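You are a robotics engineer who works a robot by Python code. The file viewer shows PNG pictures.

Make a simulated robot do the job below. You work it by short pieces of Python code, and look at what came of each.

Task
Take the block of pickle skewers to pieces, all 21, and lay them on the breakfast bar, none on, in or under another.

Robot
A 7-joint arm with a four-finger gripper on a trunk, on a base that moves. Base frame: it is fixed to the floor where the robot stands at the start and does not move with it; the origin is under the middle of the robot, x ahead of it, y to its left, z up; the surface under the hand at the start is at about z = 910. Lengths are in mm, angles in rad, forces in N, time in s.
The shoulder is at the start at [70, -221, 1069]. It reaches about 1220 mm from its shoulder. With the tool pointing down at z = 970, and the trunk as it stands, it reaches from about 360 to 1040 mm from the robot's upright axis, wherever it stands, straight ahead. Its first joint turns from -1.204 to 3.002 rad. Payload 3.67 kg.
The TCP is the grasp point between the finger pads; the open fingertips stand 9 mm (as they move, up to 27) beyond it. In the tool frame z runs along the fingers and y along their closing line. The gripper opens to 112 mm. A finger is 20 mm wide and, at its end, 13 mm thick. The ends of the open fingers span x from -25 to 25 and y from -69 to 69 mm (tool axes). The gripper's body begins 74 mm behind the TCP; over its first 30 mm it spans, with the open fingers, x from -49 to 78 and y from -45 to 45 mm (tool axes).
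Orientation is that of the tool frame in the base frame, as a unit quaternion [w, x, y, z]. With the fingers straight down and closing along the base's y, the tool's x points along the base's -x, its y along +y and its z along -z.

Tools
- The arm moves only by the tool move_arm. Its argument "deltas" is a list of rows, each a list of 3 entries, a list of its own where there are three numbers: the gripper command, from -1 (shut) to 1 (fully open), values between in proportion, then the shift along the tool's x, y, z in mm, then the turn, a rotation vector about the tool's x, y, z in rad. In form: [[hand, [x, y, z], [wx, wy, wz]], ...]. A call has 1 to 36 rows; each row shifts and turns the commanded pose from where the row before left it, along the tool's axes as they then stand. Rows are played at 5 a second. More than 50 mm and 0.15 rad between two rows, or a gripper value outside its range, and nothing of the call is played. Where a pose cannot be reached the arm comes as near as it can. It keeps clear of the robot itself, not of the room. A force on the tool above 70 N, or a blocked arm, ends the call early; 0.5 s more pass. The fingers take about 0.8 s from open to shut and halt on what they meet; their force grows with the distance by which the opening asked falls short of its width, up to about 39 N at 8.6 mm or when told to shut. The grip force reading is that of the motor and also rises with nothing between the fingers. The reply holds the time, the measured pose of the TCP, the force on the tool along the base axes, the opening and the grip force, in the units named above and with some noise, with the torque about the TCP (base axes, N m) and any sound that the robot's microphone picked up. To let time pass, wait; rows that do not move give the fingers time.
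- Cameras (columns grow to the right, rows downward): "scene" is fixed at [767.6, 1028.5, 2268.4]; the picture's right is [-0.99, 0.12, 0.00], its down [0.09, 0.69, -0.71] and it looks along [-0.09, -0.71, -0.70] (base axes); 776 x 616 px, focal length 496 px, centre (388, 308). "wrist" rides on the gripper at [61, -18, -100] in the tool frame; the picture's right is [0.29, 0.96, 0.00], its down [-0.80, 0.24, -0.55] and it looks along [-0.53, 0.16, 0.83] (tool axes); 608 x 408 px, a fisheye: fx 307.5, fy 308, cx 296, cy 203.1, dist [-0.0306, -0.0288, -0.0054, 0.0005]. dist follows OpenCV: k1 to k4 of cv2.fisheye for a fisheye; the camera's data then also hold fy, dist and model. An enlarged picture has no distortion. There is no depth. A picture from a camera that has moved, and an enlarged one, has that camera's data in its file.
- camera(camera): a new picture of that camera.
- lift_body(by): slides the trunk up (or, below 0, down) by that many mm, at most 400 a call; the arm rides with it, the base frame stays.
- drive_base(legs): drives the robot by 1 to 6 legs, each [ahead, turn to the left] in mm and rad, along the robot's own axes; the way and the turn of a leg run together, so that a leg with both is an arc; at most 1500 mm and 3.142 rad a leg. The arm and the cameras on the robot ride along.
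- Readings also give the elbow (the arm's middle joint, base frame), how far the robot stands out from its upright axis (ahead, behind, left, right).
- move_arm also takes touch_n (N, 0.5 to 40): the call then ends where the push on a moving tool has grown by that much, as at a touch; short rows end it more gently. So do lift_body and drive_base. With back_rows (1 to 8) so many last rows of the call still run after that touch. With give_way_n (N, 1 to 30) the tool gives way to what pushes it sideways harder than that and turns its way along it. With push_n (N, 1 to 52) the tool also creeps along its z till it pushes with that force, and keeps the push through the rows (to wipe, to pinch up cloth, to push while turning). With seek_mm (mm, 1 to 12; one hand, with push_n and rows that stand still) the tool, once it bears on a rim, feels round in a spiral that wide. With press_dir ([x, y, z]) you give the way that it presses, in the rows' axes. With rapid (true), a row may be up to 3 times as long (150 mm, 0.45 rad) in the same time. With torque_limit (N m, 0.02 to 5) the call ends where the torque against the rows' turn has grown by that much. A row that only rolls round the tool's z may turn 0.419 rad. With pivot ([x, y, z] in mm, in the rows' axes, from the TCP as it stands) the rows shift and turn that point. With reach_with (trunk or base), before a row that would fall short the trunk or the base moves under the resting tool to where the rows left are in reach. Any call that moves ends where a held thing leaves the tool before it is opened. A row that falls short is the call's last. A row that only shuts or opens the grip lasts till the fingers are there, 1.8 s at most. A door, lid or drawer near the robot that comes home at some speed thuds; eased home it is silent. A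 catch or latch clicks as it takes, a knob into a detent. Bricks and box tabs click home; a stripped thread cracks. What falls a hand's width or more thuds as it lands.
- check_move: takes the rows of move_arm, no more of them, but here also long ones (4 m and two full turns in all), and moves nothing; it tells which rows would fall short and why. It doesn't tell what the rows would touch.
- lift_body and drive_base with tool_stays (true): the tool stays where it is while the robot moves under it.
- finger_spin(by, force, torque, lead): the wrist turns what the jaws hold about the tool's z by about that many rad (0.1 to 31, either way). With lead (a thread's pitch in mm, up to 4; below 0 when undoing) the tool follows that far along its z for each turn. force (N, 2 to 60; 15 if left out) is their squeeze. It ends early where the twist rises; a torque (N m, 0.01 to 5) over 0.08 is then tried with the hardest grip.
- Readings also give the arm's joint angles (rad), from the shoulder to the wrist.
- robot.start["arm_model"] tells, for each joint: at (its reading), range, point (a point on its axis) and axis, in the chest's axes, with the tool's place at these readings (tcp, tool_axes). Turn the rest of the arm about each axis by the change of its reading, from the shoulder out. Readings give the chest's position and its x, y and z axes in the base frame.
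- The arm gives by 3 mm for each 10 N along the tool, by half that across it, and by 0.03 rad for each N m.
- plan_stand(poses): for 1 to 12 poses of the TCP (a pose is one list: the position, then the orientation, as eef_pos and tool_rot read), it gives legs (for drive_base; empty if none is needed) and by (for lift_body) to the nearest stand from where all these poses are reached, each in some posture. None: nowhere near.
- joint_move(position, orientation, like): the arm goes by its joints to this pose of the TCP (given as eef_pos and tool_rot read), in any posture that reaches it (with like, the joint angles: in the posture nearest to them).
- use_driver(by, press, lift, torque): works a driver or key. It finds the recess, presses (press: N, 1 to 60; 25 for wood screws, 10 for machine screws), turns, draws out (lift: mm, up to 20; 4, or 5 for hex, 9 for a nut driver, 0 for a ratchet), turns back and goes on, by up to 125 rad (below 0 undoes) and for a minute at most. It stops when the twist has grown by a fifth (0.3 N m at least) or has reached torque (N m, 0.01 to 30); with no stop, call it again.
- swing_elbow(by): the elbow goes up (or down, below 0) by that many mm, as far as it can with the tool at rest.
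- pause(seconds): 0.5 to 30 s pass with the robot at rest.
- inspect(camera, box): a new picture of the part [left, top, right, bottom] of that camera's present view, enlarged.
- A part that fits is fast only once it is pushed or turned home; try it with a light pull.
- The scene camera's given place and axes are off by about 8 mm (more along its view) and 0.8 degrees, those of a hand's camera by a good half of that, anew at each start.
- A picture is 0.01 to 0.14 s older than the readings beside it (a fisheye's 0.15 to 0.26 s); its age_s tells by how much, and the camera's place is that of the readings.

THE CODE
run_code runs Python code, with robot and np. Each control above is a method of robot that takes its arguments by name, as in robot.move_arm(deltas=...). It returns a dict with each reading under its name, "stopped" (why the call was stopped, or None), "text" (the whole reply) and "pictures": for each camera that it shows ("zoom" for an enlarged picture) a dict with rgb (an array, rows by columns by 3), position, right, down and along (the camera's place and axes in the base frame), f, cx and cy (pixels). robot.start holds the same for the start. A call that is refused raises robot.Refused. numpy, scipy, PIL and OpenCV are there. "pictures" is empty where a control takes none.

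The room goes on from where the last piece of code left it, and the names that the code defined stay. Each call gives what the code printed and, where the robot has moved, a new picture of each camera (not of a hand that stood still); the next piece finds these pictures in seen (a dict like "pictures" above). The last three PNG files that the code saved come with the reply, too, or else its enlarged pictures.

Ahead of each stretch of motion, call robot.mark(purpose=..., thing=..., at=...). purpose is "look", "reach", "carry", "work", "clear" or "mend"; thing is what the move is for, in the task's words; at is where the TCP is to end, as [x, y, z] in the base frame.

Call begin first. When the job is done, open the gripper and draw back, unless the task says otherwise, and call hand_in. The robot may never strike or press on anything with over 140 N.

Request:
begin()

```text
The code runs in /workdir/runs/start0.
time_s: 0.0
eef_pos: [634.3, -42.5, 1261.1]
tool_rot: [0.0, 0.0, 1.0, 0.001]
contact_force: [0.3, -1.2, 0.5]
wrist_torque: [0.0, 0.0, 0.0]
grip_width: 111.8
finger_force: 0.0
joint angles: [2.95, 0.049, 0.405, 1.681, -0.124, -1.306, 0.424]
elbow: [201.5, -234.4, 1573.7]
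trunk travel left (down, up): [-517.0, 323.0]
robot x, y, heading: [4.3, 1.7, -0.001]
stands out: [693.0, 280.0, 300.0, 307.0]
chest position: [-0.8, 0.0, 1070.1]
chest axes: [[1.0, 0.0, -0.0001], [0.0, 1.0, 0.0002], [0.0001, -0.0002, 1.0]]
at 0 s; pictures: scene, wrist
```

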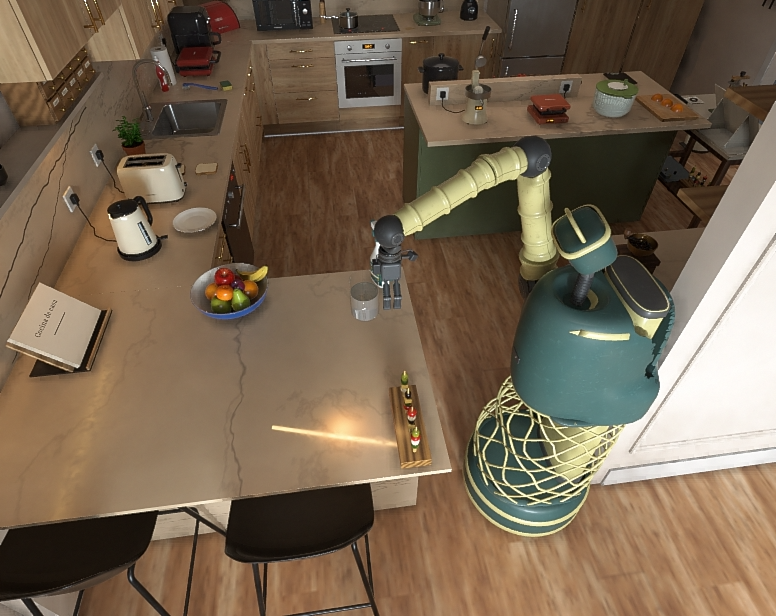

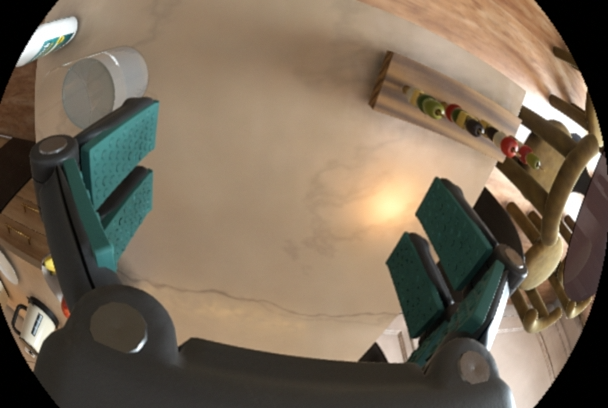

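```python
import numpy as np
from PIL import Image
print(robot.start.keys())
print(robot.start['arm_model'])
r=robot.inspect(camera='scene',box=[360,360,470,480])
z=r['pictures']['zoom']; print({k:v for k,v in z.items() if k!='rgb'}, z['rgb'].shape)
z1=z
r=robot.inspect(camera='wrist',box=[360,30,560,190])
z=r['pictures']['zoom']; print({k:v for k,v in z.items() if k!='rgb'}, z['rgb'].shape)
z2=z
```

```text
dict_keys(['stopped', 'text', 'time_s', 'eef_pos', 'tool_rot', 'contact_force', 'wrist_torque', 'grip_width', 'finger_force', 'joint angles', 'elbow', 'trunk travel left (down, up)', 'robot x, y, heading', 'stands out', 'chest position', 'chest axes', 'pictures', 'arm_model'])
{'at': [2.95048, 0.04852, 0.40527, 1.68058, -0.12357, -1.30516, 0.42377], 'range': [[-1.15192, 2.96706], [-0.40143, 2.56563], [-2.56563, 2.56563], [0.03491, 2.51327], [-2.86234, 2.86234], [-2.00713, 2.00713], [-3.00197, 3.00197]], 'point': [[69.9, -135.9, 0.1], [69.9, -221.2, 0.1], [99.4, -228.8, 153.1], [201.6, -232.0, 504.4], [347.2, -171.2, 499.1], [634.4, -41.8, 413.5], [634.4, -41.8, 358.5]], 'axis': [[0.0, -1.0, 0.0002], [0.9818, 0.0, -0.1899], [0.1896, -0.0483, 0.9807], [-0.3786, 0.9179, 0.1184], [0.8797, 0.3967, -0.2623], [0.4112, -0.9116, 0.0004], [0.0004, -0.0003, -1.0]], 'slides': [False, False, False, False, False, False, False], 'tcp': [634.5, -41.8, 192.0], 'tool_axes': [[-1.0, 0.0, -0.0004], [0.0, 1.0, -0.0003], [0.0004, -0.0003, -1.0]]}
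{'position': array([ 767.6, 1028.5, 2268.4]), 'right': array([-0.9924,  0.1233,  0.    ]), 'down': array([ 0.0864,  0.695 , -0.7138]), 'along': array([-0.088 , -0.7083, -0.7004]), 'f': 2545.1, 'cx': 249.4, 'cy': -266.9, 'age_s': 0.069} (616, 776, 3)
{'position': array([ 572.4,  -61.4, 1358.8]), 'right': array([-0.2873,  0.9578,  0.    ]), 'down': array([0.7968, 0.239 , 0.5549]), 'along': array([ 0.5315,  0.1594, -0.8319]), 'f': 289.4, 'cx': -12.8, 'cy': 620.4, 'age_s': 0.242} (608, 608, 3)
at 0 s; pictures: 002_zoom.png, 003_zoom.png
```

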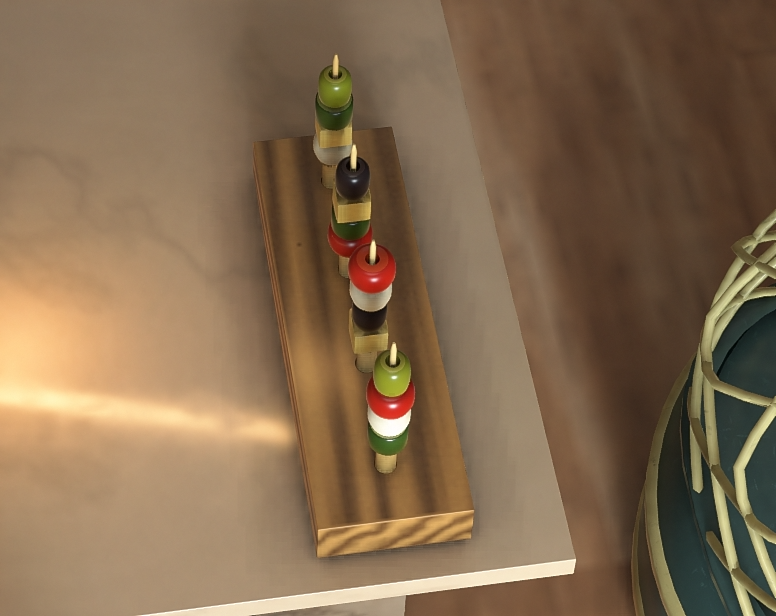

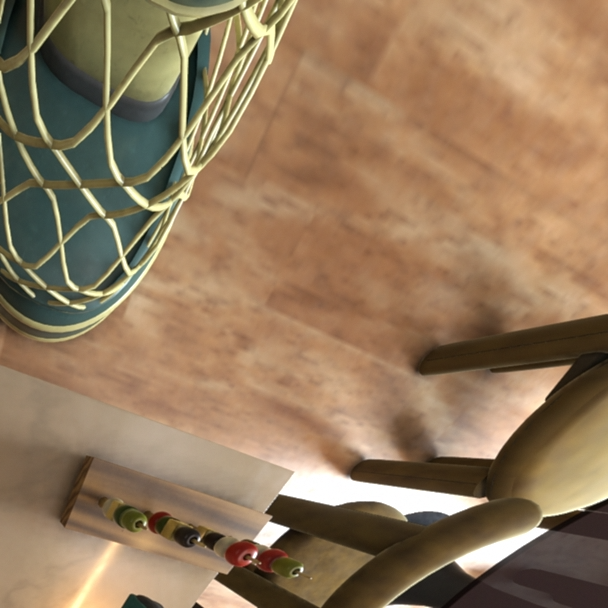

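```python
r=robot.inspect(camera='scene',box=[385,365,435,415]); za=r['pictures']['zoom']
r=robot.inspect(camera='scene',box=[388,400,442,460]); zb=r['pictures']['zoom']
r=robot.inspect(camera='wrist',box=[395,75,490,145]); zc=r['pictures']['zoom']
for z in (za,zb,zc): print({k:v for k,v in z.items() if k!='rgb'}, z['rgb'].shape)
print({k:v for k,v in robot.start['pictures']['wrist'].items() if k!='rgb'})
print({k:v for k,v in robot.start['pictures']['scene'].items() if k!='rgb'})
```

```text
{'position': array([ 767.6, 1028.5, 2268.4]), 'right': array([-0.9924,  0.1233,  0.    ]), 'down': array([ 0.0864,  0.695 , -0.7138]), 'along': array([-0.088 , -0.7083, -0.7004]), 'f': 6108.3, 'cx': 117.0, 'cy': -702.2, 'age_s': 0.069} (616, 776, 3)
{'position': array([ 767.6, 1028.5, 2268.4]), 'right': array([-0.9924,  0.1233,  0.    ]), 'down': array([ 0.0864,  0.695 , -0.7138]), 'along': array([-0.088 , -0.7083, -0.7004]), 'f': 5090.3, 'cx': 110.8, 'cy': -944.5, 'age_s': 0.069} (616, 776, 3)
{'position': array([ 572.4,  -61.4, 1358.8]), 'right': array([-0.2873,  0.9578,  0.    ]), 'down': array([0.7968, 0.239 , 0.5549]), 'along': array([ 0.5315,  0.1594, -0.8319]), 'f': 1252.9, 'cx': -425.8, 'cy': 769.4, 'age_s': 0.242} (608, 608, 3)
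{'position': array([ 572.4,  -61.4, 1358.8]), 'right': array([-0.2873,  0.9578,  0.    ]), 'down': array([0.7968, 0.239 , 0.5549]), 'along': array([ 0.5315,  0.1594, -0.8319]), 'f': 307.5, 'cx': 296.0, 'cy': 203.1, 'fy': 308.0, 'dist': array([-0.0306, -0.0288, -0.0054,  0.0005]), 'model': 'fisheye', 'age_s': 0.242}
{'position': array([ 767.6, 1028.5, 2268.4]), 'right': array([-0.9924,  0.1233,  0.    ]), 'down': array([ 0.0864,  0.695 , -0.7138]), 'along': array([-0.088 , -0.7083, -0.7004]), 'f': 495.8, 'cx': 388.0, 'cy': 308.0, 'age_s': 0.069}
at 0 s; pictures: 004_zoom.png, 005_zoom.png, 006_zoom.png
```

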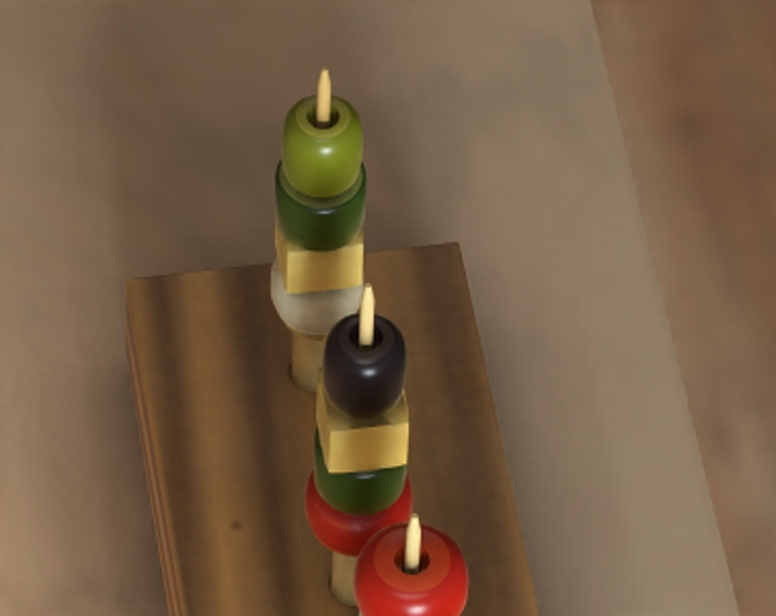

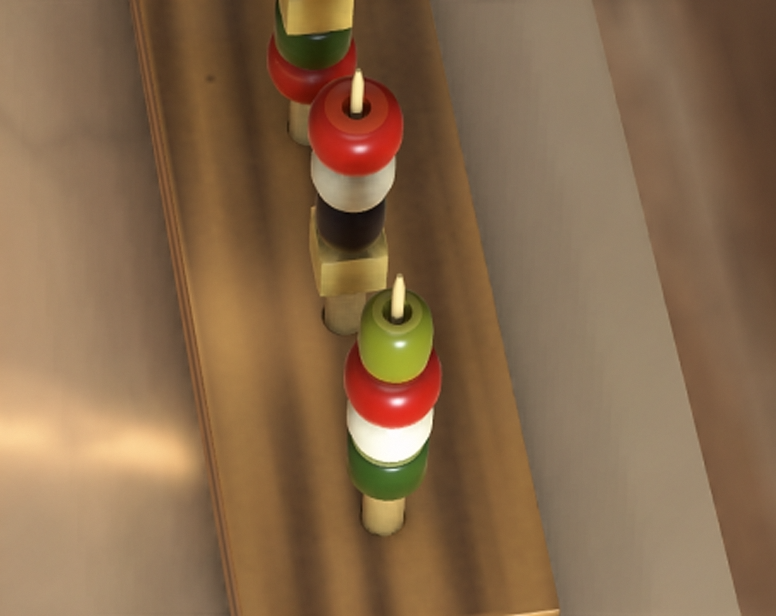

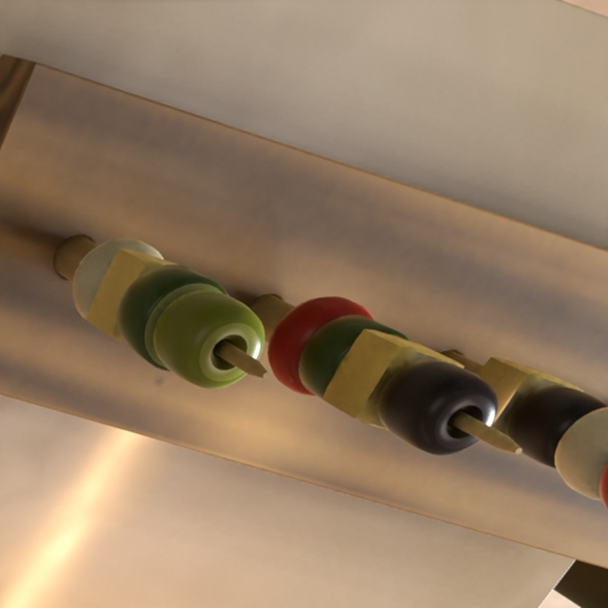

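```python
import cv2
from scipy.spatial.transform import Rotation as Rot
def ray(p,u,v):
    if p.get('model')=='fisheye':
        K=np.array([[p['f'],0,p['cx']],[0,p['fy'],p['cy']],[0,0,1]])
        x,y=cv2.fisheye.undistortPoints(np.array([[[u,v]]],float),K,np.array(p['dist'],float))[0,0]
    else:
        x=(u-p['cx'])/p['f']; y=(v-p['cy'])/p['f']
    d=np.array(p['along'])+x*np.array(p['right'])+y*np.array(p['down'])
    return np.array(p['position'],float), d/np.linalg.norm(d)
def tri(*rs):
    A=np.zeros((3,3));b=np.zeros(3)
    for o,d in rs:
        M=np.eye(3)-np.outer(d,d);A+=M;b+=M@o
    X=np.linalg.solve(A,b)
    return X,[round(float(np.linalg.norm(np.cross(X-o,d))),1) for o,d in rs]
def onz(p,u,v,z):
    o,d=ray(p,u,v); return o+d*(z-o[2])/d[2]
def proj(p,X):
    d=np.array(X,float)-np.array(p['position'])
    x,y,zz=d@p['right'],d@p['down'],d@p['along']
    if p.get('model')=='fisheye':
        r=np.hypot(x,y);th=np.arctan2(r,zz);k=p['dist']
        td=th*(1+k[0]*th**2+k[1]*th**4+k[2]*th**6+k[3]*th**8)
        return np.array([p['cx']+p['f']*td*x/r,p['cy']+p['fy']*td*y/r])
    return np.array([p['cx']+p['f']*x/zz,p['cy']+p['f']*y/zz])
np.set_printoptions(precision=1,suppress=True)
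print(tri(ray(za,325,69),ray(zc,266,373)))
print(tri(ray(za,368,284),ray(zc,521,452)))
r=robot.inspect(camera='wrist',box=[465,105,555,185]); zd=r['pictures']['zoom']
r=robot.inspect(camera='wrist',box=[360,45,430,120]); ze=r['pictures']['zoom']
r=robot.inspect(camera='scene',box=[390,425,455,480]); zf=r['pictures']['zoom']
```

```text
(array([ 603.4,  105.5, 1085. ]), [1.8, 1.8])
(array([ 602.5,  170.6, 1084.8]), [1.6, 1.6])
at 0 s; pictures: 007_zoom.png, 008_zoom.png, 009_zoom.png
```

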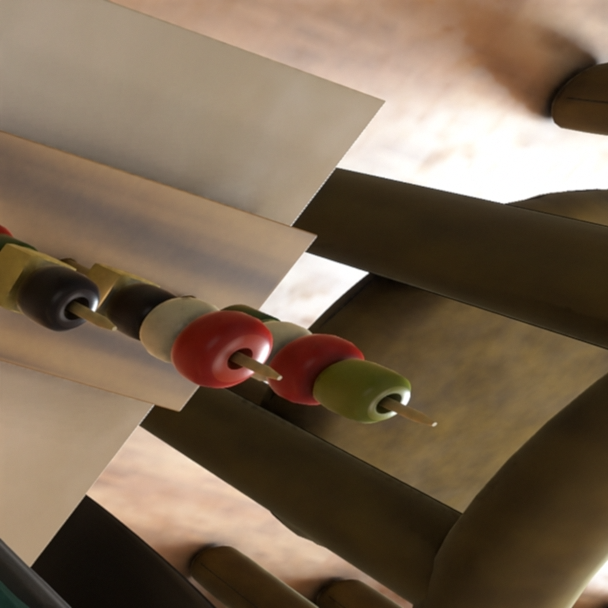

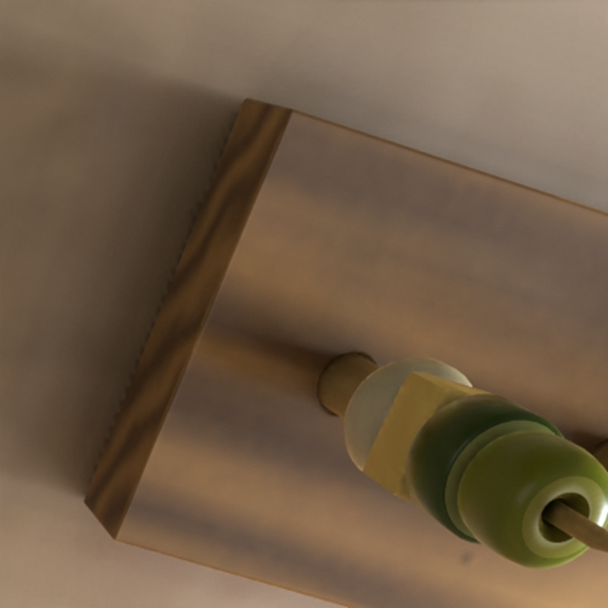

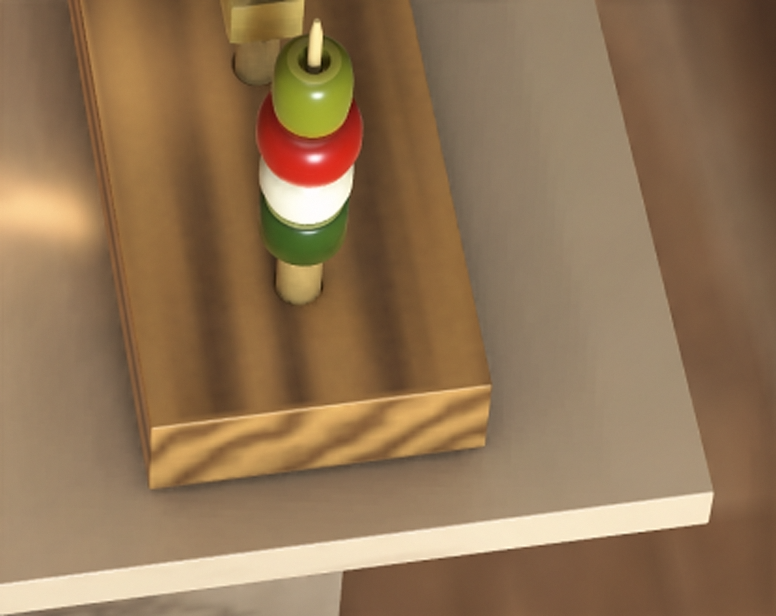

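```python
print('tip3',tri(ray(zb,359,69),ray(zd,282,378)))
print('tip4',tri(ray(zb,400,274),ray(zd,437,424)))
print('blk near-y, small x',tri(ray(za,458,242),ray(ze,293,110)))
print('blk near-y, big x',tri(ray(za,128,279),ray(ze,117,540)))
print('blk far-y, small x',tri(ray(zf,491,384),ray(zd,317,235)))
print('blk far-y, big x',tri(ray(zf,152,428),ray(zd,181,411)))
print('table corner',tri(ray(zf,713,491),ray(zd,385,101)))
for z in (905,910,915,920):
    print(z,onz(zf,485,446,z),onz(zf,150,489,z),onz(ze,246,98,z),onz(ze,85,501,z),onz(zf,713,491,z),onz(zd,385,101,z))
sc=robot.start['pictures']['scene']
for n,uv in dict(glass=(366,312),bottle=(377,280),bowl=(230,305),c1=(451,469),c2=(0,528),c3=(270,278),c4=(400,268)).items(): print(n,onz(sc,*uv,910))
```

```text
tip3 (array([ 601.2,  235.7, 1084.1]), [1.1, 1.1])
tip4 (array([ 600. ,  300.9, 1083.3]), [0.6, 0.6])
blk near-y, small x (array([561. ,  70.3, 960.9]), [3.1, 3.1])
blk near-y, big x (array([648.2,  72.5, 963. ]), [2.3, 2.3])
blk far-y, small x (array([555.9, 335. , 956.6]), [1.3, 1.3])
blk far-y, big x (array([643.7, 337.2, 958.3]), [0.7, 0.7])
table corner (array([498.7, 353. , 920.2]), [1.7, 1.7])
905 [551.1 325.2 905. ] [641.  326.4 905. ] [563.8  77.1 905. ] [655.2  79.7 905. ] [493.9 345.2 905. ] [497.9 367.  905. ]
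910 [551.9 327.8 910. ] [641.4 329.  910. ] [563.9  75.6 910. ] [654.3  78.1 910. ] [494.9 347.7 910. ] [498.7 362.3 910. ]
915 [552.7 330.4 915. ] [641.9 331.5 915. ] [564.  74. 915.] [653.4  76.6 915. ] [495.9 350.3 915. ] [499.5 357.6 915. ]
920 [553.5 333.  920. ] [642.4 334.1 920. ] [564.1  72.5 920. ] [652.5  75.  920. ] [496.9 352.8 920. ] [500.3 352.8 920. ]
glass [ 684.4 -333.8  910. ]
bottle [ 621.8 -515.5  910. ]
bowl [1212.  -438.6  910. ]
c1 [496.5 348.1 910. ]
c2 [1738.5  365.5  910. ]
c3 [1063.1 -583.1  910. ]
c4 [ 516.1 -580.5  910. ]
at 0 s; pictures: none, as the robot has not moved
```

```python
r=robot.inspect(camera='scene',box=[350,230,440,320]); zg=r['pictures']['zoom']
w0=robot.start['pictures']['wrist']
Image.fromarray(zg['rgb']).save('g.png')
Image.fromarray(w0['rgb']).resize((1520,1020),Image.LANCZOS).save('w.png')
for X in ([634.3,-42.5,1261.1],[634.3+25,-42.5+56,1252.1],[634.3-25,-42.5+56,1252.1],[634.3+25,-42.5-56,1252.1],[634.3-25,-42.5-56,1252.1]):
    print(X,proj(zg,X),proj(w0,X)*2.5)
```

```text
[634.3, -42.5, 1261.1] [340.6 449.2] [742.1 505.3]
[659.3, 13.5, 1252.1] [298.5 559. ] [973.4 647.4]
[609.3, 13.5, 1252.1] [415.1 548.8] [1097.4  438. ]
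[659.3, -98.5, 1252.1] [269.8 383.9] [405.3 514.2]
[609.3, -98.5, 1252.1] [380.5 374.7] [430.5 247.9]
at 0 s; pictures: g.png, w.png
```

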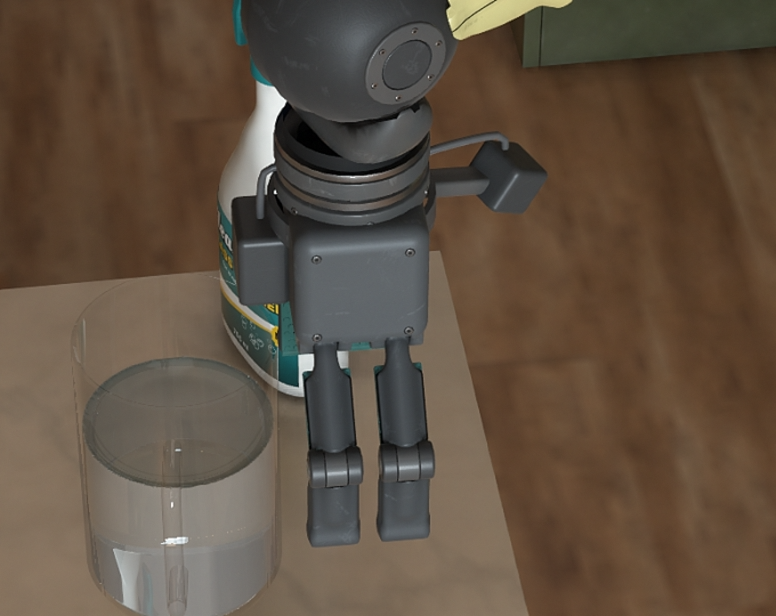

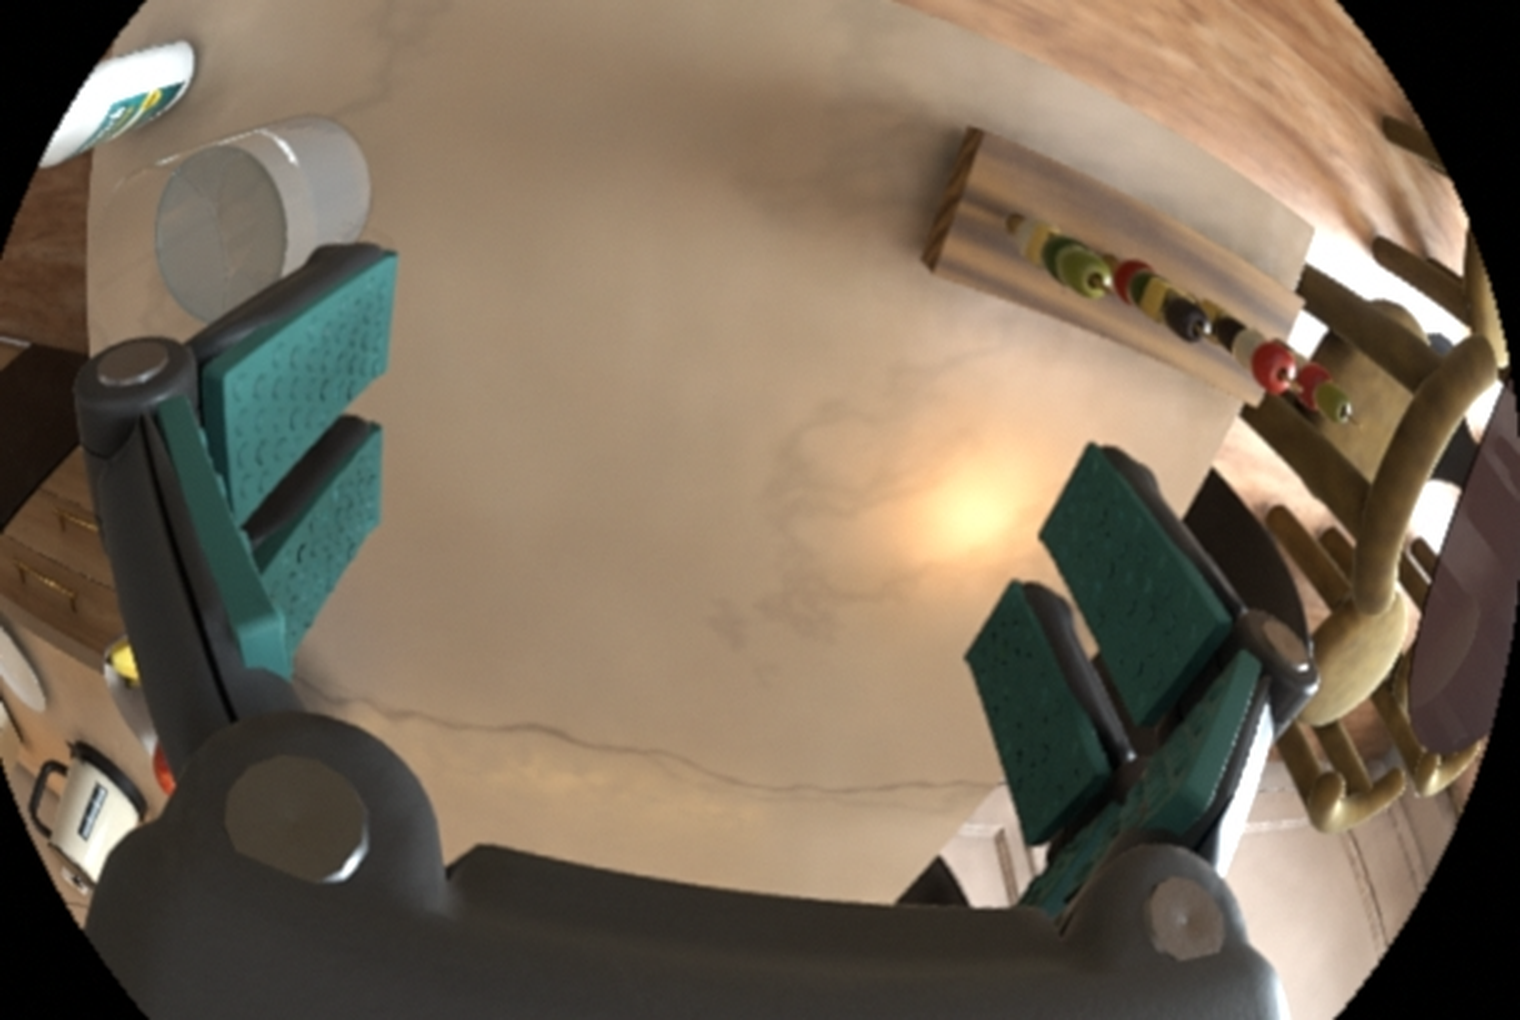

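```python
r=robot.inspect(camera='wrist',box=[75,90,185,270]); zl=r['pictures']['zoom']
r=robot.inspect(camera='wrist',box=[375,170,460,285]); zr=r['pictures']['zoom']
print(r.keys())
print(r['text'])
def Rq(q): return Rot.from_quat([q[1],q[2],q[3],q[0]]).as_matrix()
R0=Rq(robot.start['tool_rot']);P0=np.array(robot.start['eef_pos'])
print(repr(robot.start['tool_rot']),list(robot.start['tool_rot']),list(P0))
def toolray(p,u,v,P,R):
    o,d=ray(p,u,v); return R.T@(o-P),R.T@d
for n,uv in dict(palmL=(480,845),palmR=(1020,908),knL=(300,712),knR=(1160,845),axL=(297,818),axR=(1190,918)).items():
    o,d=toolray(w0,uv[0]/2.5,uv[1]/2.5,P0,R0)
    print(n,[o+d*(x-o[0])/d[0] for x in (25,29)])
```

```text
dict_keys(['stopped', 'text', '4.60 times; it has an f, cx and cy of its own', 'pictures'])
4.60 times; it has an f, cx and cy of its own
[0.0, 0.0, 1.0, 0.001] [0.0, 0.0, 1.0, 0.001] [np.float64(634.3), np.float64(-42.5), np.float64(1261.1)]
palmL [array([ 25. , -21.9, -78. ]), array([ 29. , -21.6, -80.1])]
palmR [array([ 25. ,  10.9, -77.6]), array([ 29. ,   7.7, -79.8])]
knL [array([ 25. , -34.4, -72.9]), array([ 29. , -32.7, -75.6])]
knR [array([ 25. ,  26.3, -72.3]), array([ 29. ,  21.5, -75.1])]
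axL [array([ 25. , -32. , -79.9]), array([ 29. , -30.6, -81.8])]
axR [array([ 25. ,  27.1, -79.5]), array([ 29. ,  22.1, -81.5])]
at 0 s; pictures: 011_zoom.png, 012_zoom.png
```

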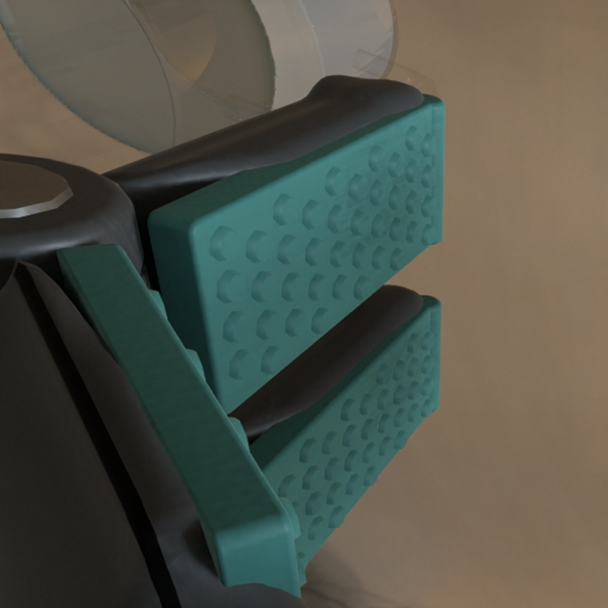

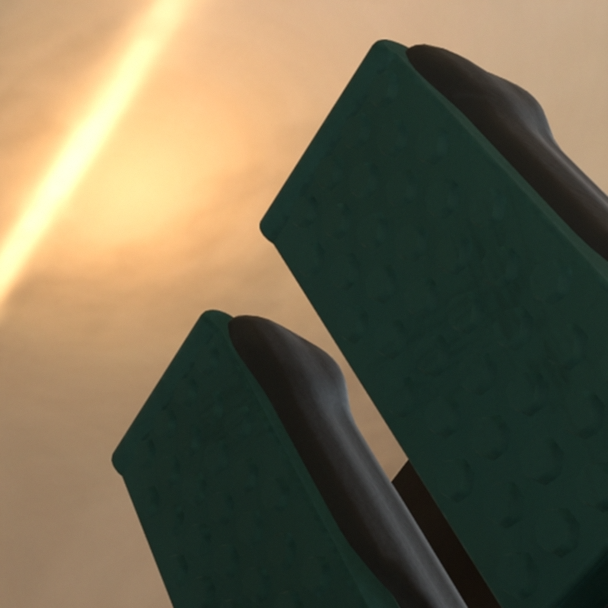

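```python
from scipy.optimize import least_squares
def wcorr(p,R,c):
    q=dict(p); dR=Rot.from_rotvec(R@c[3:6]).as_matrix()
    q['position']=np.array(p['position'])+R@c[:3]
    for k in ('right','down','along'): q[k]=dR@np.array(p[k])
    return q
I3=np.eye(3)
pads=[(zl,(444,99),(25,-56,9)),(zl,(442,243),(5,-56,9)),(zl,(440,300),(-5,-56,9)),(zl,(438,408),(-25,-56,9)),
      (zr,(379,39),(25,56,9)),(zr,(258,227),(5,56,9)),(zr,(205,309),(-5,56,9)),(zr,(110,461),(-25,56,9))]
def res(c):
    out=[]
    for p,uv,X in pads:
        X=np.array(X,float); X[0]+=np.sign(X[0])*(c[6] if abs(X[0])>10 else c[7]); X[2]+=c[8]
        out+=list((proj(wcorr(p,R0,c),P0+R0@X)-uv)/2)
    return np.r_[out,c[:3]/4,c[3:6]/0.007,c[6:9]/0.5]
s=least_squares(res,np.zeros(9),x_scale=[1,1,1,.01,.01,.01,1,1,1]); 
np.set_printoptions(precision=2,suppress=True)
print(s.x[:3],np.degrees(s.x[3:6]),s.x[6:],s.fun)
cov=np.linalg.inv(s.jac.T@s.jac);print(np.sqrt(np.diag(cov))*[1,1,1,57,57,57,1,1,1])
cw=s.x[:6]
for n,uv in dict(palmL=(480,845),palmR=(1020,908),knL=(300,712),knR=(1160,845),axL=(297,818),axR=(1190,918),jL=(133,364),jR=(1283,645)).items():
    o,d=toolray(wcorr(w0,R0,cw),uv[0]/2.5,uv[1]/2.5,P0,R0)
    print(n,[o+d*(x-o[0])/d[0] for x in (25,29)])
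for uv in ((192,224),(225,415)):
    o,d=toolray(wcorr(zl,R0,cw),*uv,P0,R0); print(o+d*(-56-o[1])/d[1])
```

```text
[-0.4   3.43  3.67] [-0.24  0.27  0.25] [ 0.05 -0.12 -0.06] [-0.07  0.22 -0.27 -0.75  0.23  0.38  0.32 -0.13  0.28 -0.47 -0.32  0.88
  0.14  0.52 -0.2  -0.81 -0.1   0.86  0.92 -0.6   0.66  0.62  0.09 -0.24
 -0.11]
[0.58 0.77 0.61 0.27 0.29 0.16 0.13 0.12 0.5 ]
palmL [array([ 25.  , -18.54, -74.27]), array([ 29.  , -18.18, -76.44])]
palmR [array([ 25.  ,  13.87, -74.14]), array([ 29.  ,  10.68, -76.33])]
knL [array([ 25.  , -30.98, -69.19]), array([ 29.  , -29.26, -71.92])]
knR [array([ 25.  ,  29.13, -69.  ]), array([ 29.  ,  24.26, -71.75])]
axL [array([ 25.  , -28.57, -76.1 ]), array([ 29.  , -27.11, -78.07])]
axR [array([ 25.  ,  29.8 , -76.14]), array([ 29.  ,  24.86, -78.11])]
jL [array([ 25.  , -70.25, -37.36]), array([ 29.  , -64.22, -43.57])]
jR [array([ 25.  ,  71.02, -37.51]), array([ 29.  ,  61.56, -43.71])]
[ 26.51 -56.   -37.51]
[  7.75 -56.   -37.46]
at 0 s; pictures: none, as the robot has not moved
```

```python
obs={'t1':[(za,(325,69)),(zc,(266,373))],'t2':[(za,(368,284)),(zc,(521,452))],'t3':[(zb,(359,69)),(zd,(282,378))],'t4':[(zb,(400,274)),(zd,(437,424))],
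'b1':[(za,(458,242)),(ze,(293,110))],'b2':[(za,(128,279)),(ze,(117,540))],'b3':[(zf,(491,384)),(zd,(317,235))],'b4':[(zf,(152,428)),(zd,(181,411))],
'tc':[(zf,(713,491)),(zd,(385,101))]}
names=list(obs); X0=np.array([tri(*[ray(p,*uv) for p,uv in obs[n]])[0] for n in names])
def res2(x):
    c=x[:9];cs=x[9:15];zt=x[15];X=dict(zip(names,x[16:].reshape(-1,3)))
    out=list(res(c))+list(cs[:3]/9)+list(cs[3:]/0.014)+[(zt-910)/3]
    S=lambda p:wcorr(p,I3,cs); W=lambda p:wcorr(p,R0,c)
    for n in names:
        (a,ua),(b,ub)=obs[n]
        out+=list((proj(S(a),X[n])-ua)/2)+list((proj(W(b),X[n])-ub)/2)
    for n,p,uv in (('b3',S(zf),(485,446)),('b4',S(zf),(150,489)),('b1',W(ze),(246,98)),('b2',W(ze),(85,501))):
        out+=list((proj(p,[*X[n][:2],zt])-uv)/2)
    out+=[(X['tc'][2]-zt)/.3]+[(X[n][2]-X['b1'][2])/.3 for n in('b2','b3','b4')]+[(X[n][2]-X['t1'][2])/.5 for n in('t2','t3','t4')]
    out+=list((proj(S(zg),P0+R0@[0,64,8])-(369,542))/[2,6])
    return np.array(out)
x0=np.r_[s.x,np.zeros(6),910,X0.ravel()]
sc_=np.ones(len(x0));sc_[[3,4,5,12,13,14]]=.01
s2=least_squares(res2,x0,x_scale=sc_)
cw=s2.x[:6];cs=s2.x[9:15]
print(cw[:3],np.degrees(cw[3:]),cs[:3],np.degrees(cs[3:]),s2.x[15],s2.cost)
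PT=dict(zip(names,s2.x[16:].reshape(-1,3)))
for n in names: print(n,PT[n])
S=lambda p:wcorr(p,I3,cs)
def onaxis(p,uv,xy):
    o,d=ray(p,*uv); t=(np.array(xy)-o[:2])@d[:2]/(d[:2]@d[:2]); X=o+t*d
    return X, (t*d@p['along'])/p['f']
for n,p,t,uv in (('top1',za,'t1',(323,118)),('top2',za,'t2',(366,337)),('top3',zb,'t3',(356,108)),('top4',zb,'t4',(398,313)),('base4',zb,'t4',(384,517)),('base3',zb,'t3',(343,317)),('base1',za,'t1',(313,371))):
    print(n,onaxis(S(p),uv,PT[t][:2]))
```

```text
[-0.87  4.12  3.31] [0.01 0.55 0.37] [-4.16  3.46  6.46] [ 0.56 -0.08  0.47] 912.7611685118783 10.50431625201509
t1 [ 605.44  113.25 1075.02]
t2 [ 604.46  179.21 1075.19]
t3 [ 602.94  244.73 1075.22]
t4 [ 601.64  310.27 1075.22]
b1 [561.61  77.6  947.31]
b2 [650.5   79.48 947.35]
b3 [556.21 344.73 947.27]
b4 [645.2  346.73 947.31]
tc [498.86 363.33 912.6 ]
top1 (array([ 605.56,  113.22, 1054.29]), np.float64(0.2490590279838946))
top2 (array([ 604.31,  179.24, 1053.62]), np.float64(0.2415646777729259))
top3 (array([ 603.21,  244.67, 1055.96]), np.float64(0.2805418125557398))
top4 (array([ 601.55,  310.29, 1055.6 ]), np.float64(0.27156748218157134))
base4 (array([601.22, 310.36, 945.69]), np.float64(0.2868366335326019))
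base3 (array([603.32, 244.65, 945.63]), np.float64(0.2958750101642331))
base1 (array([605.62, 113.21, 946.12]), np.float64(0.2615864471735993))
at 0 s; pictures: none, as the robot has not moved
```

```python
ST=dict(P=P0.copy(),R=R0.copy(),w=112.,last=robot.start)
RD=np.diag([-1.,1,-1])
def g(w): return float(np.clip(w/56-1,-1,1))
def mkrows(poses,P=None,R=None):
    P=ST['P'].copy() if P is None else P; R=ST['R'].copy() if R is None else R
    rows=[]
    for p,r,w in poses:
        rows.append([g(w),[float(v) for v in R.T@(np.array(p)-P)],[float(v) for v in Rot.from_matrix(R.T@r).as_rotvec()]])
        P=np.array(p,float);R=r
    return rows
def rep(r):
    print('t',r['time_s'],'pos',r['eef_pos'],'rot',r['tool_rot'],'F',r['contact_force'],'w',r['grip_width'],'ff',r['finger_force'],'stop',r['stopped'])
    for l in r['text'].split('\n'):
        if any(k in l.lower() for k in ('sound','thud','click','heard','crack','short')): print('   !!',l)
def play(poses,**kw):
    r=robot.move_arm(deltas=mkrows(poses),**kw)
    ST['last']=r; ST['w']=poses[-1][2]
    if r['stopped']: ST['P']=np.array(r['eef_pos'],float);ST['R']=Rq(r['tool_rot'])
    else: ST['P']=np.array(poses[-1][0],float);ST['R']=poses[-1][1]
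    rep(r); return r
def slerp(Ra,Rb,s): return Ra@Rot.from_rotvec(s*Rot.from_matrix(Ra.T@Rb).as_rotvec()).as_matrix()
def curve(pts,rad):
    pts=[np.array(p,float) for p in pts]; out=[pts[0]]
    if np.isscalar(rad): rad=[rad]*(len(pts)-2)
    def line(a,b):
        n=max(1,int(np.linalg.norm(b-a)/0.5)); return [a+(b-a)*k/n for k in range(1,n+1)] if np.linalg.norm(b-a)>1e-6 else []
    for i in range(1,len(pts)-1):
        a,b,c=pts[i-1],pts[i],pts[i+1]; la,lc=np.linalg.norm(a-b),np.linalg.norm(c-b)
        ra=min(rad[i-1],la*(1 if i==1 else .5)); rc=min(rad[i-1],lc*(1 if i==len(pts)-2 else .5))
        A=b+(a-b)/la*ra;C=b+(c-b)/lc*rc
        out+=line(out[-1],A)
        out+=[(1-t)**2*A+2*t*(1-t)*b+t*t*C for t in np.linspace(0,1,60)[1:]]
    out+=line(out[-1],pts[-1]); return np.array(out)
def timed(C,vmax=210,acc=450,nmin=1,vfun=None):
    ds=np.linalg.norm(np.diff(C,axis=0),axis=1); T=np.diff(C,axis=0)/ds[:,None]
    k=np.r_[0,np.linalg.norm(np.diff(T,axis=0),axis=1)/(.5*(ds[1:]+ds[:-1])),0]
    v=np.minimum(vmax,np.sqrt(acc/np.maximum(k,1e-6))); 
    if vfun: v=np.minimum(v,[vfun(p) for p in C])
    v[0]=v[-1]=0
    for i in range(1,len(v)): v[i]=min(v[i],np.sqrt(v[i-1]**2+2*acc*ds[i-1]))
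    for i in range(len(v)-2,-1,-1): v[i]=min(v[i],np.sqrt(v[i+1]**2+2*acc*.6*ds[i]))
    t=np.r_[0,np.cumsum(ds/(.5*(v[1:]+v[:-1])))]; n=max(nmin,int(np.ceil(t[-1]/.2)))
    tt=np.linspace(0,t[-1],n+1)[1:]
    return np.stack([np.interp(tt,t,C[:,j]) for j in range(3)],1)
def sm(s): s=np.clip(s,0,1); return s*s*(3-2*s)
def W(p,R=None): return wcorr(p,Rq(ST['last']['tool_rot']) if R is None else R,cw)
def zoomw(X,h):
    p=robot.camera(camera='wrist')['pictures']['wrist']; u,v=proj(W(p),X)
    z=robot.inspect(camera='wrist',box=[int(max(0,u-h)),int(max(0,v-h)),int(min(608,u+h)),int(min(408,v+h))])['pictures']['zoom']
    z=dict(z); z['R']=Rq(ST['last']['tool_rot']); z['P']=np.array(ST['last']['eef_pos']); return z
def zooms(X,h):
    u,v=proj(S(sc),X)
    return robot.inspect(camera='scene',box=[int(u-h*1.26),int(v-h),int(u+h*1.26),int(v+h)])['pictures']['zoom']
tgt=np.array([605.4,113.2,1118])
ps=timed(curve([ST['P'],tgt+[0,0,45],tgt],40)); n=len(ps)
poses=[(p,RD,112+(34-112)*min(1,(i+1)/(n-1))) for i,p in enumerate(ps)]
print(n,robot.check_move(deltas=mkrows(poses))['text'])
for X in ([880,240,942],[895,280,942],[602,310,1005]):
    print(X,robot.check_move(deltas=mkrows([(tgt,RD,34),(X,RD,34)]))['text'])
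robot.mark(purpose='reach',thing='green olive on the first skewer',at=[605.4,113.2,1062])
r=play(poses); print(r['text'])
h1=zoomw([605,113,1020],70); h2=zoomw([604,179,1020],65); h3=zoomw([602,275,1020],60)
```

```text
9 every row is in reach
[880, 240, 942] every row is in reach
[895, 280, 942] every row is in reach
[602, 310, 1005] every row is in reach
t 2.3 pos [607.0, 113.0, 1117.9] rot [-0.001, 0.001, 1.0, 0.001] F [-0.1, -0.6, -0.3] w 34.5 ff 0.0 stop None
time_s: 2.3
eef_pos: [607.0, 113.0, 1117.9]
tool_rot: [-0.001, 0.001, 1.0, 0.001]
contact_force: [-0.1, -0.6, -0.3]
wrist_torque: [-0.03, -0.01, -0.02]
grip_width: 34.5
finger_force: 0.0
joint angles: [2.824, -0.106, 0.597, 1.777, -0.106, -1.045, 0.654]
elbow: [257.6, -147.4, 1549.3]
joints allow a turn about the tool's z of: [0.524, -4.538]
trunk travel left (down, up): [-517.0, 323.0]
robot x, y, heading: [4.3, 1.7, -0.001]
stands out: [674.0, 280.0, 300.0, 300.0]
chest position: [-0.6, -0.1, 1070.4]
chest axes: [[1.0, 0.0, -0.0003], [0.0, 1.0, 0.0003], [0.0003, -0.0003, 1.0]]
at 2 s; pictures: scene, wrist, 019_zoom.png, 021_zoom.png, 023_zoom.png
```

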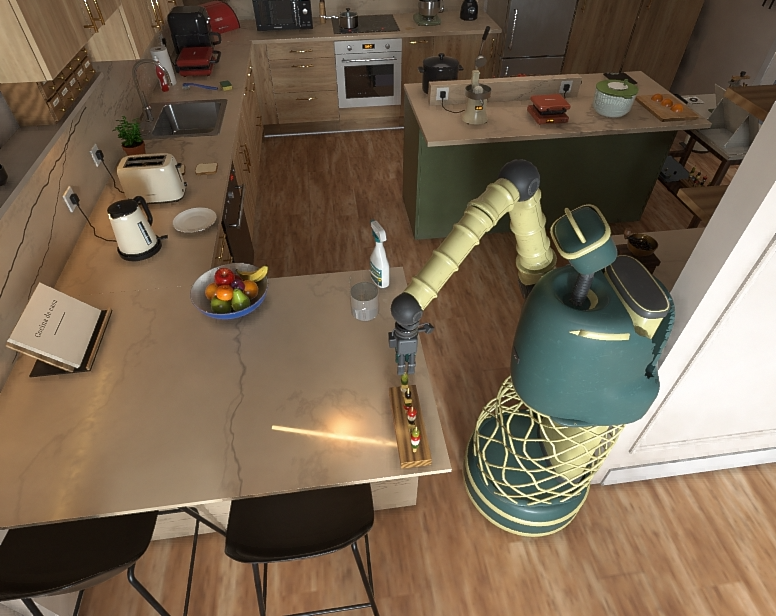

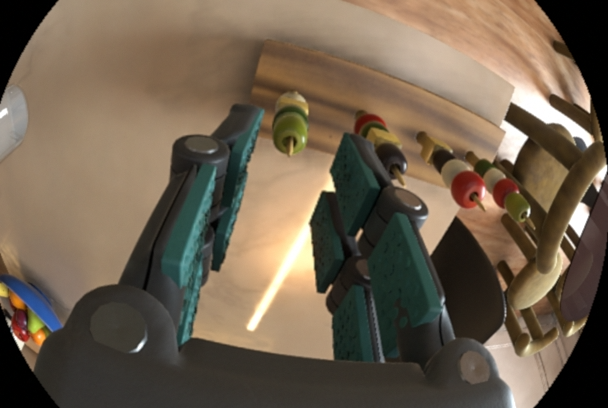

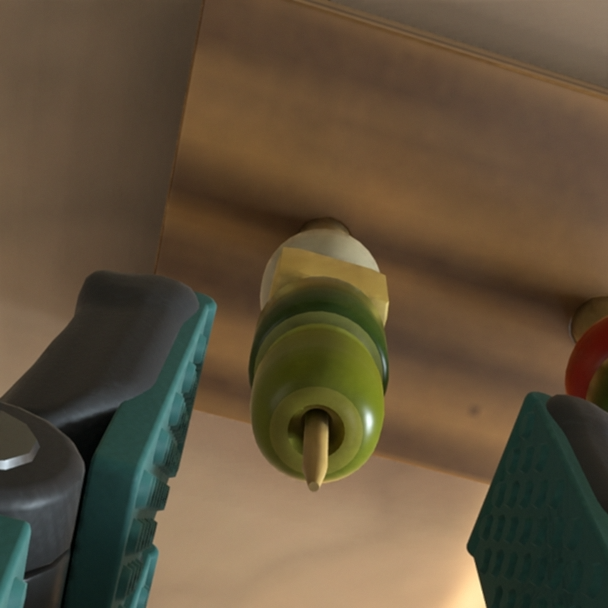

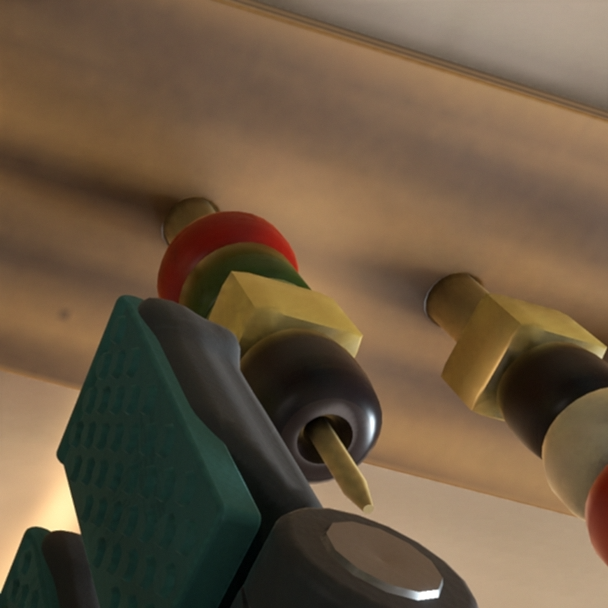

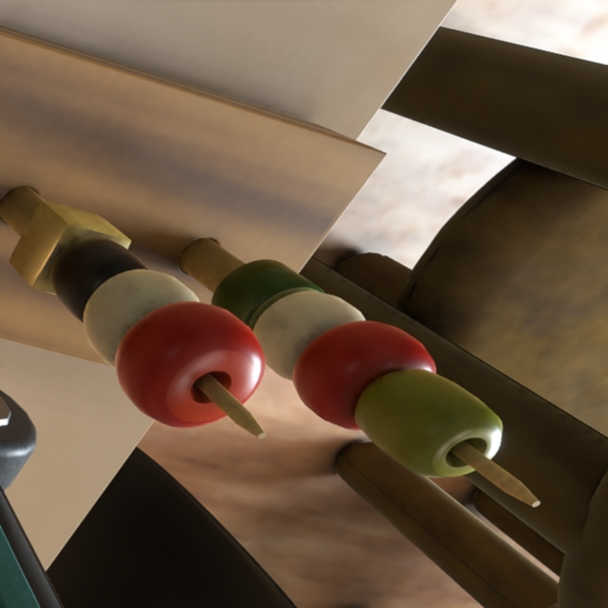

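```python
obs2=[(h1,'t1',(313,486)),(h2,'t2',(368,509)),(h3,'t3',(262,436)),(h3,'t4',(537,504)),(h3,'b3',(386,153))]
for p,n,uv in obs2: print(n,proj(W(p),PT[n]),uv)
print(h1['position'],h1['age_s'])
def res3(x):
    X=dict(zip(names,x[16:].reshape(-1,3)))
    out=list(res2(x))
    for p,n,uv in obs2: out+=list((proj(wcorr(p,p['R'],x[:6]),X[n])-uv)/2)
    return np.array(out)
s3=least_squares(res3,s2.x,x_scale=sc_)
cw=s3.x[:6];cs=s3.x[9:15]
print(cw[:3],np.degrees(cw[3:]),cs[:3],np.degrees(cs[3:]),s3.x[15],s3.cost)
PT=dict(zip(names,s3.x[16:].reshape(-1,3)))
for n in names: print(n,PT[n])
Pm=np.array(ST['last']['eef_pos']);Rm=Rq(ST['last']['tool_rot'])
for uv in ((217,301),(527,391)):
    o,d=toolray(W(h1),*uv,Pm,Rm); print('padcorner',o+d*(25-o[0])/d[0])
o,d=toolray(W(h1),466,549,Pm,Rm); print('padcorner',o+d*(5-o[0])/d[0])
print('top1',tri(ray(W(h1),316,431),ray(S(za),323,118),ray(wcorr(zc,R0,cw),230,353)))
print('top2',tri(ray(W(h2),325,440),ray(S(za),366,337),ray(wcorr(zc,R0,cw),465,422)))
print('top3',tri(ray(W(h3),211,388),ray(S(zb),356,108),ray(wcorr(zd,R0,cw),240,359)))
print('top4',tri(ray(W(h3),467,453),ray(S(zb),398,313),ray(wcorr(zd,R0,cw),390,404)))
s1=zooms([605,140,1075],45)
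```

```text
t1 [303.95 470.39] (313, 486)
t2 [365.62 497.09] (368, 509)
t3 [263.27 426.9 ] (262, 436)
t4 [538.96 495.51] (537, 504)
b3 [384.76 145.28] (386, 153)
[ 545.3   96.  1217.4] 0.25
[0.09 3.62 3.95] [-0.24  0.06  0.4 ] [-8.54  8.13  7.3 ] [ 0.44 -0.43  0.42] 913.3092262701296 18.337709863479624
t1 [ 607.27  114.76 1075.22]
t2 [ 606.29  180.51 1075.32]
t3 [ 605.04  246.25 1075.44]
t4 [ 603.79  312.21 1075.61]
b1 [564.36  78.79 947.96]
b2 [653.23  80.74 948.01]
b3 [559.29 346.82 947.97]
b4 [648.21 348.46 948.  ]
tc [502.05 365.37 913.09]
padcorner [ 25.   -15.18  24.48]
padcorner [25.   19.01 24.43]
padcorner [ 5.   19.28 24.63]
top1 (array([ 607.67,  115.15, 1055.34]), [0.2, 0.1, 0.2])
top2 (array([ 606.43,  180.73, 1053.95]), [0.4, 0.1, 0.4])
top3 (array([ 605.39,  246.74, 1056.96]), [0.3, 0.0, 0.3])
top4 (array([ 604.04,  312.87, 1057.32]), [0.3, 0.1, 0.2])
at 2 s; pictures: 025_zoom.png
```

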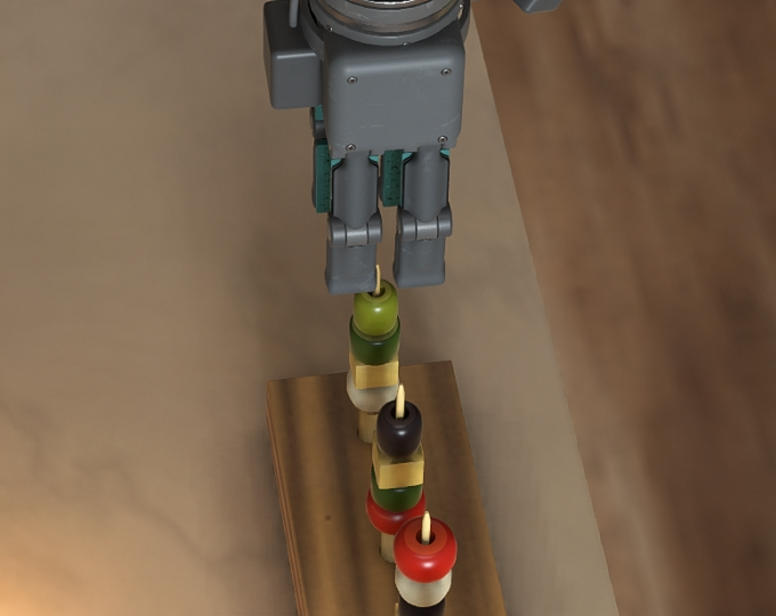

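```python
for i in range(5):
    r=robot.camera(camera='wrist'); p=r['pictures']['wrist']; print(p['position'],p['along']*1000,r.get('eef_pos'),r.get('time_s'))
print(r['text'])
print(ST['last']['pictures'].keys(), [ (k,v['position']) for k,v in ST['last']['pictures'].items()], seen['wrist']['position'])
```

```text
[ 545.3   96.  1217.4] [ 529.6  160.  -833. ] None None
[ 545.3   96.  1217.4] [ 529.6  160.  -833. ] None None
[ 545.3   96.  1217.4] [ 529.6  160.  -833. ] None None
[ 545.3   96.  1217.4] [ 529.6  160.  -833. ] None None
[ 545.3   96.  1217.4] [ 529.6  160.  -833. ] None None
taken
dict_keys([]) [] [ 545.3   96.  1217.4]
at 2 s; pictures: none, as the robot has not moved
```

```python
W0=lambda p:wcorr(p,R0,cw)
print('c1 bot',tri(ray(S(za),362,286),ray(W(h1),385,275)),tri(ray(W0(ze),412,372),ray(W(h1),283,248)))
print('c2 bot',tri(ray(S(za),405,466),ray(W(h2),311,290)),tri(ray(W0(zc),363,330),ray(W(h2),232,271)))
print('c2 top',tri(ray(S(za),409,423),ray(W(h2),362,335)))
print('c3 bot',tri(ray(W0(zc),490,357),ray(W(h2),483,293)))
print('c3 top',tri(ray(S(zb),388,256),ray(W(h2),606,347)))
def vert(p,uvb,uvt,zt):
    X=onz(p,*uvt,zt); return X,onaxis(p,uvb,X[:2])[0]
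print(vert(W(h2),(483,293),(521,325),993),vert(W(h2),(442,375),(472,411),993),vert(S(zb),(321,296),(321,262),993))
# centres of silhouettes
for n,p,t,uv in (('olive1',S(za),'t1',(323,146)),('onion1',S(za),'t1',(317,291)),('olive2',S(za),'t2',(365,366)),('tom2',S(za),'t2',(358,508)),('tom3',S(zb),'t3',(356,128)),('on3',S(zb),'t3',(353,170)),('ol4',S(zb),'t4',(396,336)),('tom4',S(zb),'t4',(393,380)),('on4',S(zb),'t4',(390,420)),
   ('tom3',W(h3),'t3',(190,364)),('ol4',W(h3),'t4',(429,423)),('tom4',W(h3),'t4',(365,375)),('on4',W(h3),'t4',(310,336)),('on3',W(h3),'t3',(142,320)),('gh4',W(h3),'t4',(267,297))):
    print(n,onaxis(p,uv,PT[t][:2])[0])
```

```text
c1 bot (array([598.09, 125.14, 997.03]), [0.1, 0.1]) (array([598.86, 105.8 , 995.17]), [0.4, 0.4])
c2 bot (array([ 597.2 ,  188.09, 1008.75]), [0.5, 0.5]) (array([ 597.77,  172.19, 1010.19]), [0.3, 0.3])
c2 top (array([ 596.74,  190.3 , 1030.04]), [0.1, 0.1])
c3 bot (array([596.44, 236.72, 975.72]), [0.3, 0.3])
c3 top (array([595.84, 256.17, 993.42]), [0.1, 0.1])
(array([596.68, 237.66, 993.  ]), array([596.93, 237.57, 974.74])) (array([615.87, 238.15, 993.  ]), array([615.62, 238.28, 975.61])) (array([615.16, 255.58, 993.  ]), array([614.76, 255.66, 974.75]))
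olive1 [ 607.37  114.75 1043.38]
onion1 [607.84 114.67 982.05]
olive2 [ 606.3   180.5  1041.58]
tom2 [606.7  180.43 980.7 ]
tom3 [ 605.03  246.25 1046.04]
on3 [ 605.29  246.2  1024.58]
ol4 [ 603.93  312.18 1044.29]
tom4 [ 603.99  312.16 1021.32]
on4 [604.13 312.13 999.95]
tom3 [ 604.77  246.36 1048.73]
ol4 [ 603.82  312.2  1046.58]
tom4 [ 603.69  312.23 1025.24]
on4 [ 604.    312.15 1004.3 ]
on3 [ 604.99  246.27 1027.73]
gh4 [602.56 312.54 982.97]
at 2 s; pictures: none, as the robot has not moved
```

```python
OFF=R0.T@(np.array(w0['position'])-P0)
def V():
    p=robot.camera(camera='wrist')['pictures']['wrist']; return np.array(p['position'])-Rq(ST['last']['tool_rot'])@OFF
ST['P']=V(); print(OFF,ST['P'])
tgt=np.array([607.5,115,1063.])
poses=[(p,RD,34) for p in timed(curve([ST['P'],tgt],0),vmax=100)]+[(tgt,RD,34),(tgt,RD,14)]
r=play(poses); print('V',V(),'cmd',ST['P'])
a=zoomw([607,115,1043],70); b=zooms([605,130,1043],35)
```

```text
[ 61.9  -18.7  -97.74] [ 607.04  114.78 1119.58]
t 4.1 pos [606.4, 114.2, 1059.7] rot [-0.001, 0.001, 1.0, 0.001] F [-0.5, -0.2, -0.3] w 15.9 ff 5.1 stop None
V [ 606.24  114.88 1062.08] cmd [ 607.5  115.  1063. ]
at 4 s; pictures: scene, wrist, 035_zoom.png, 036_zoom.png
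```

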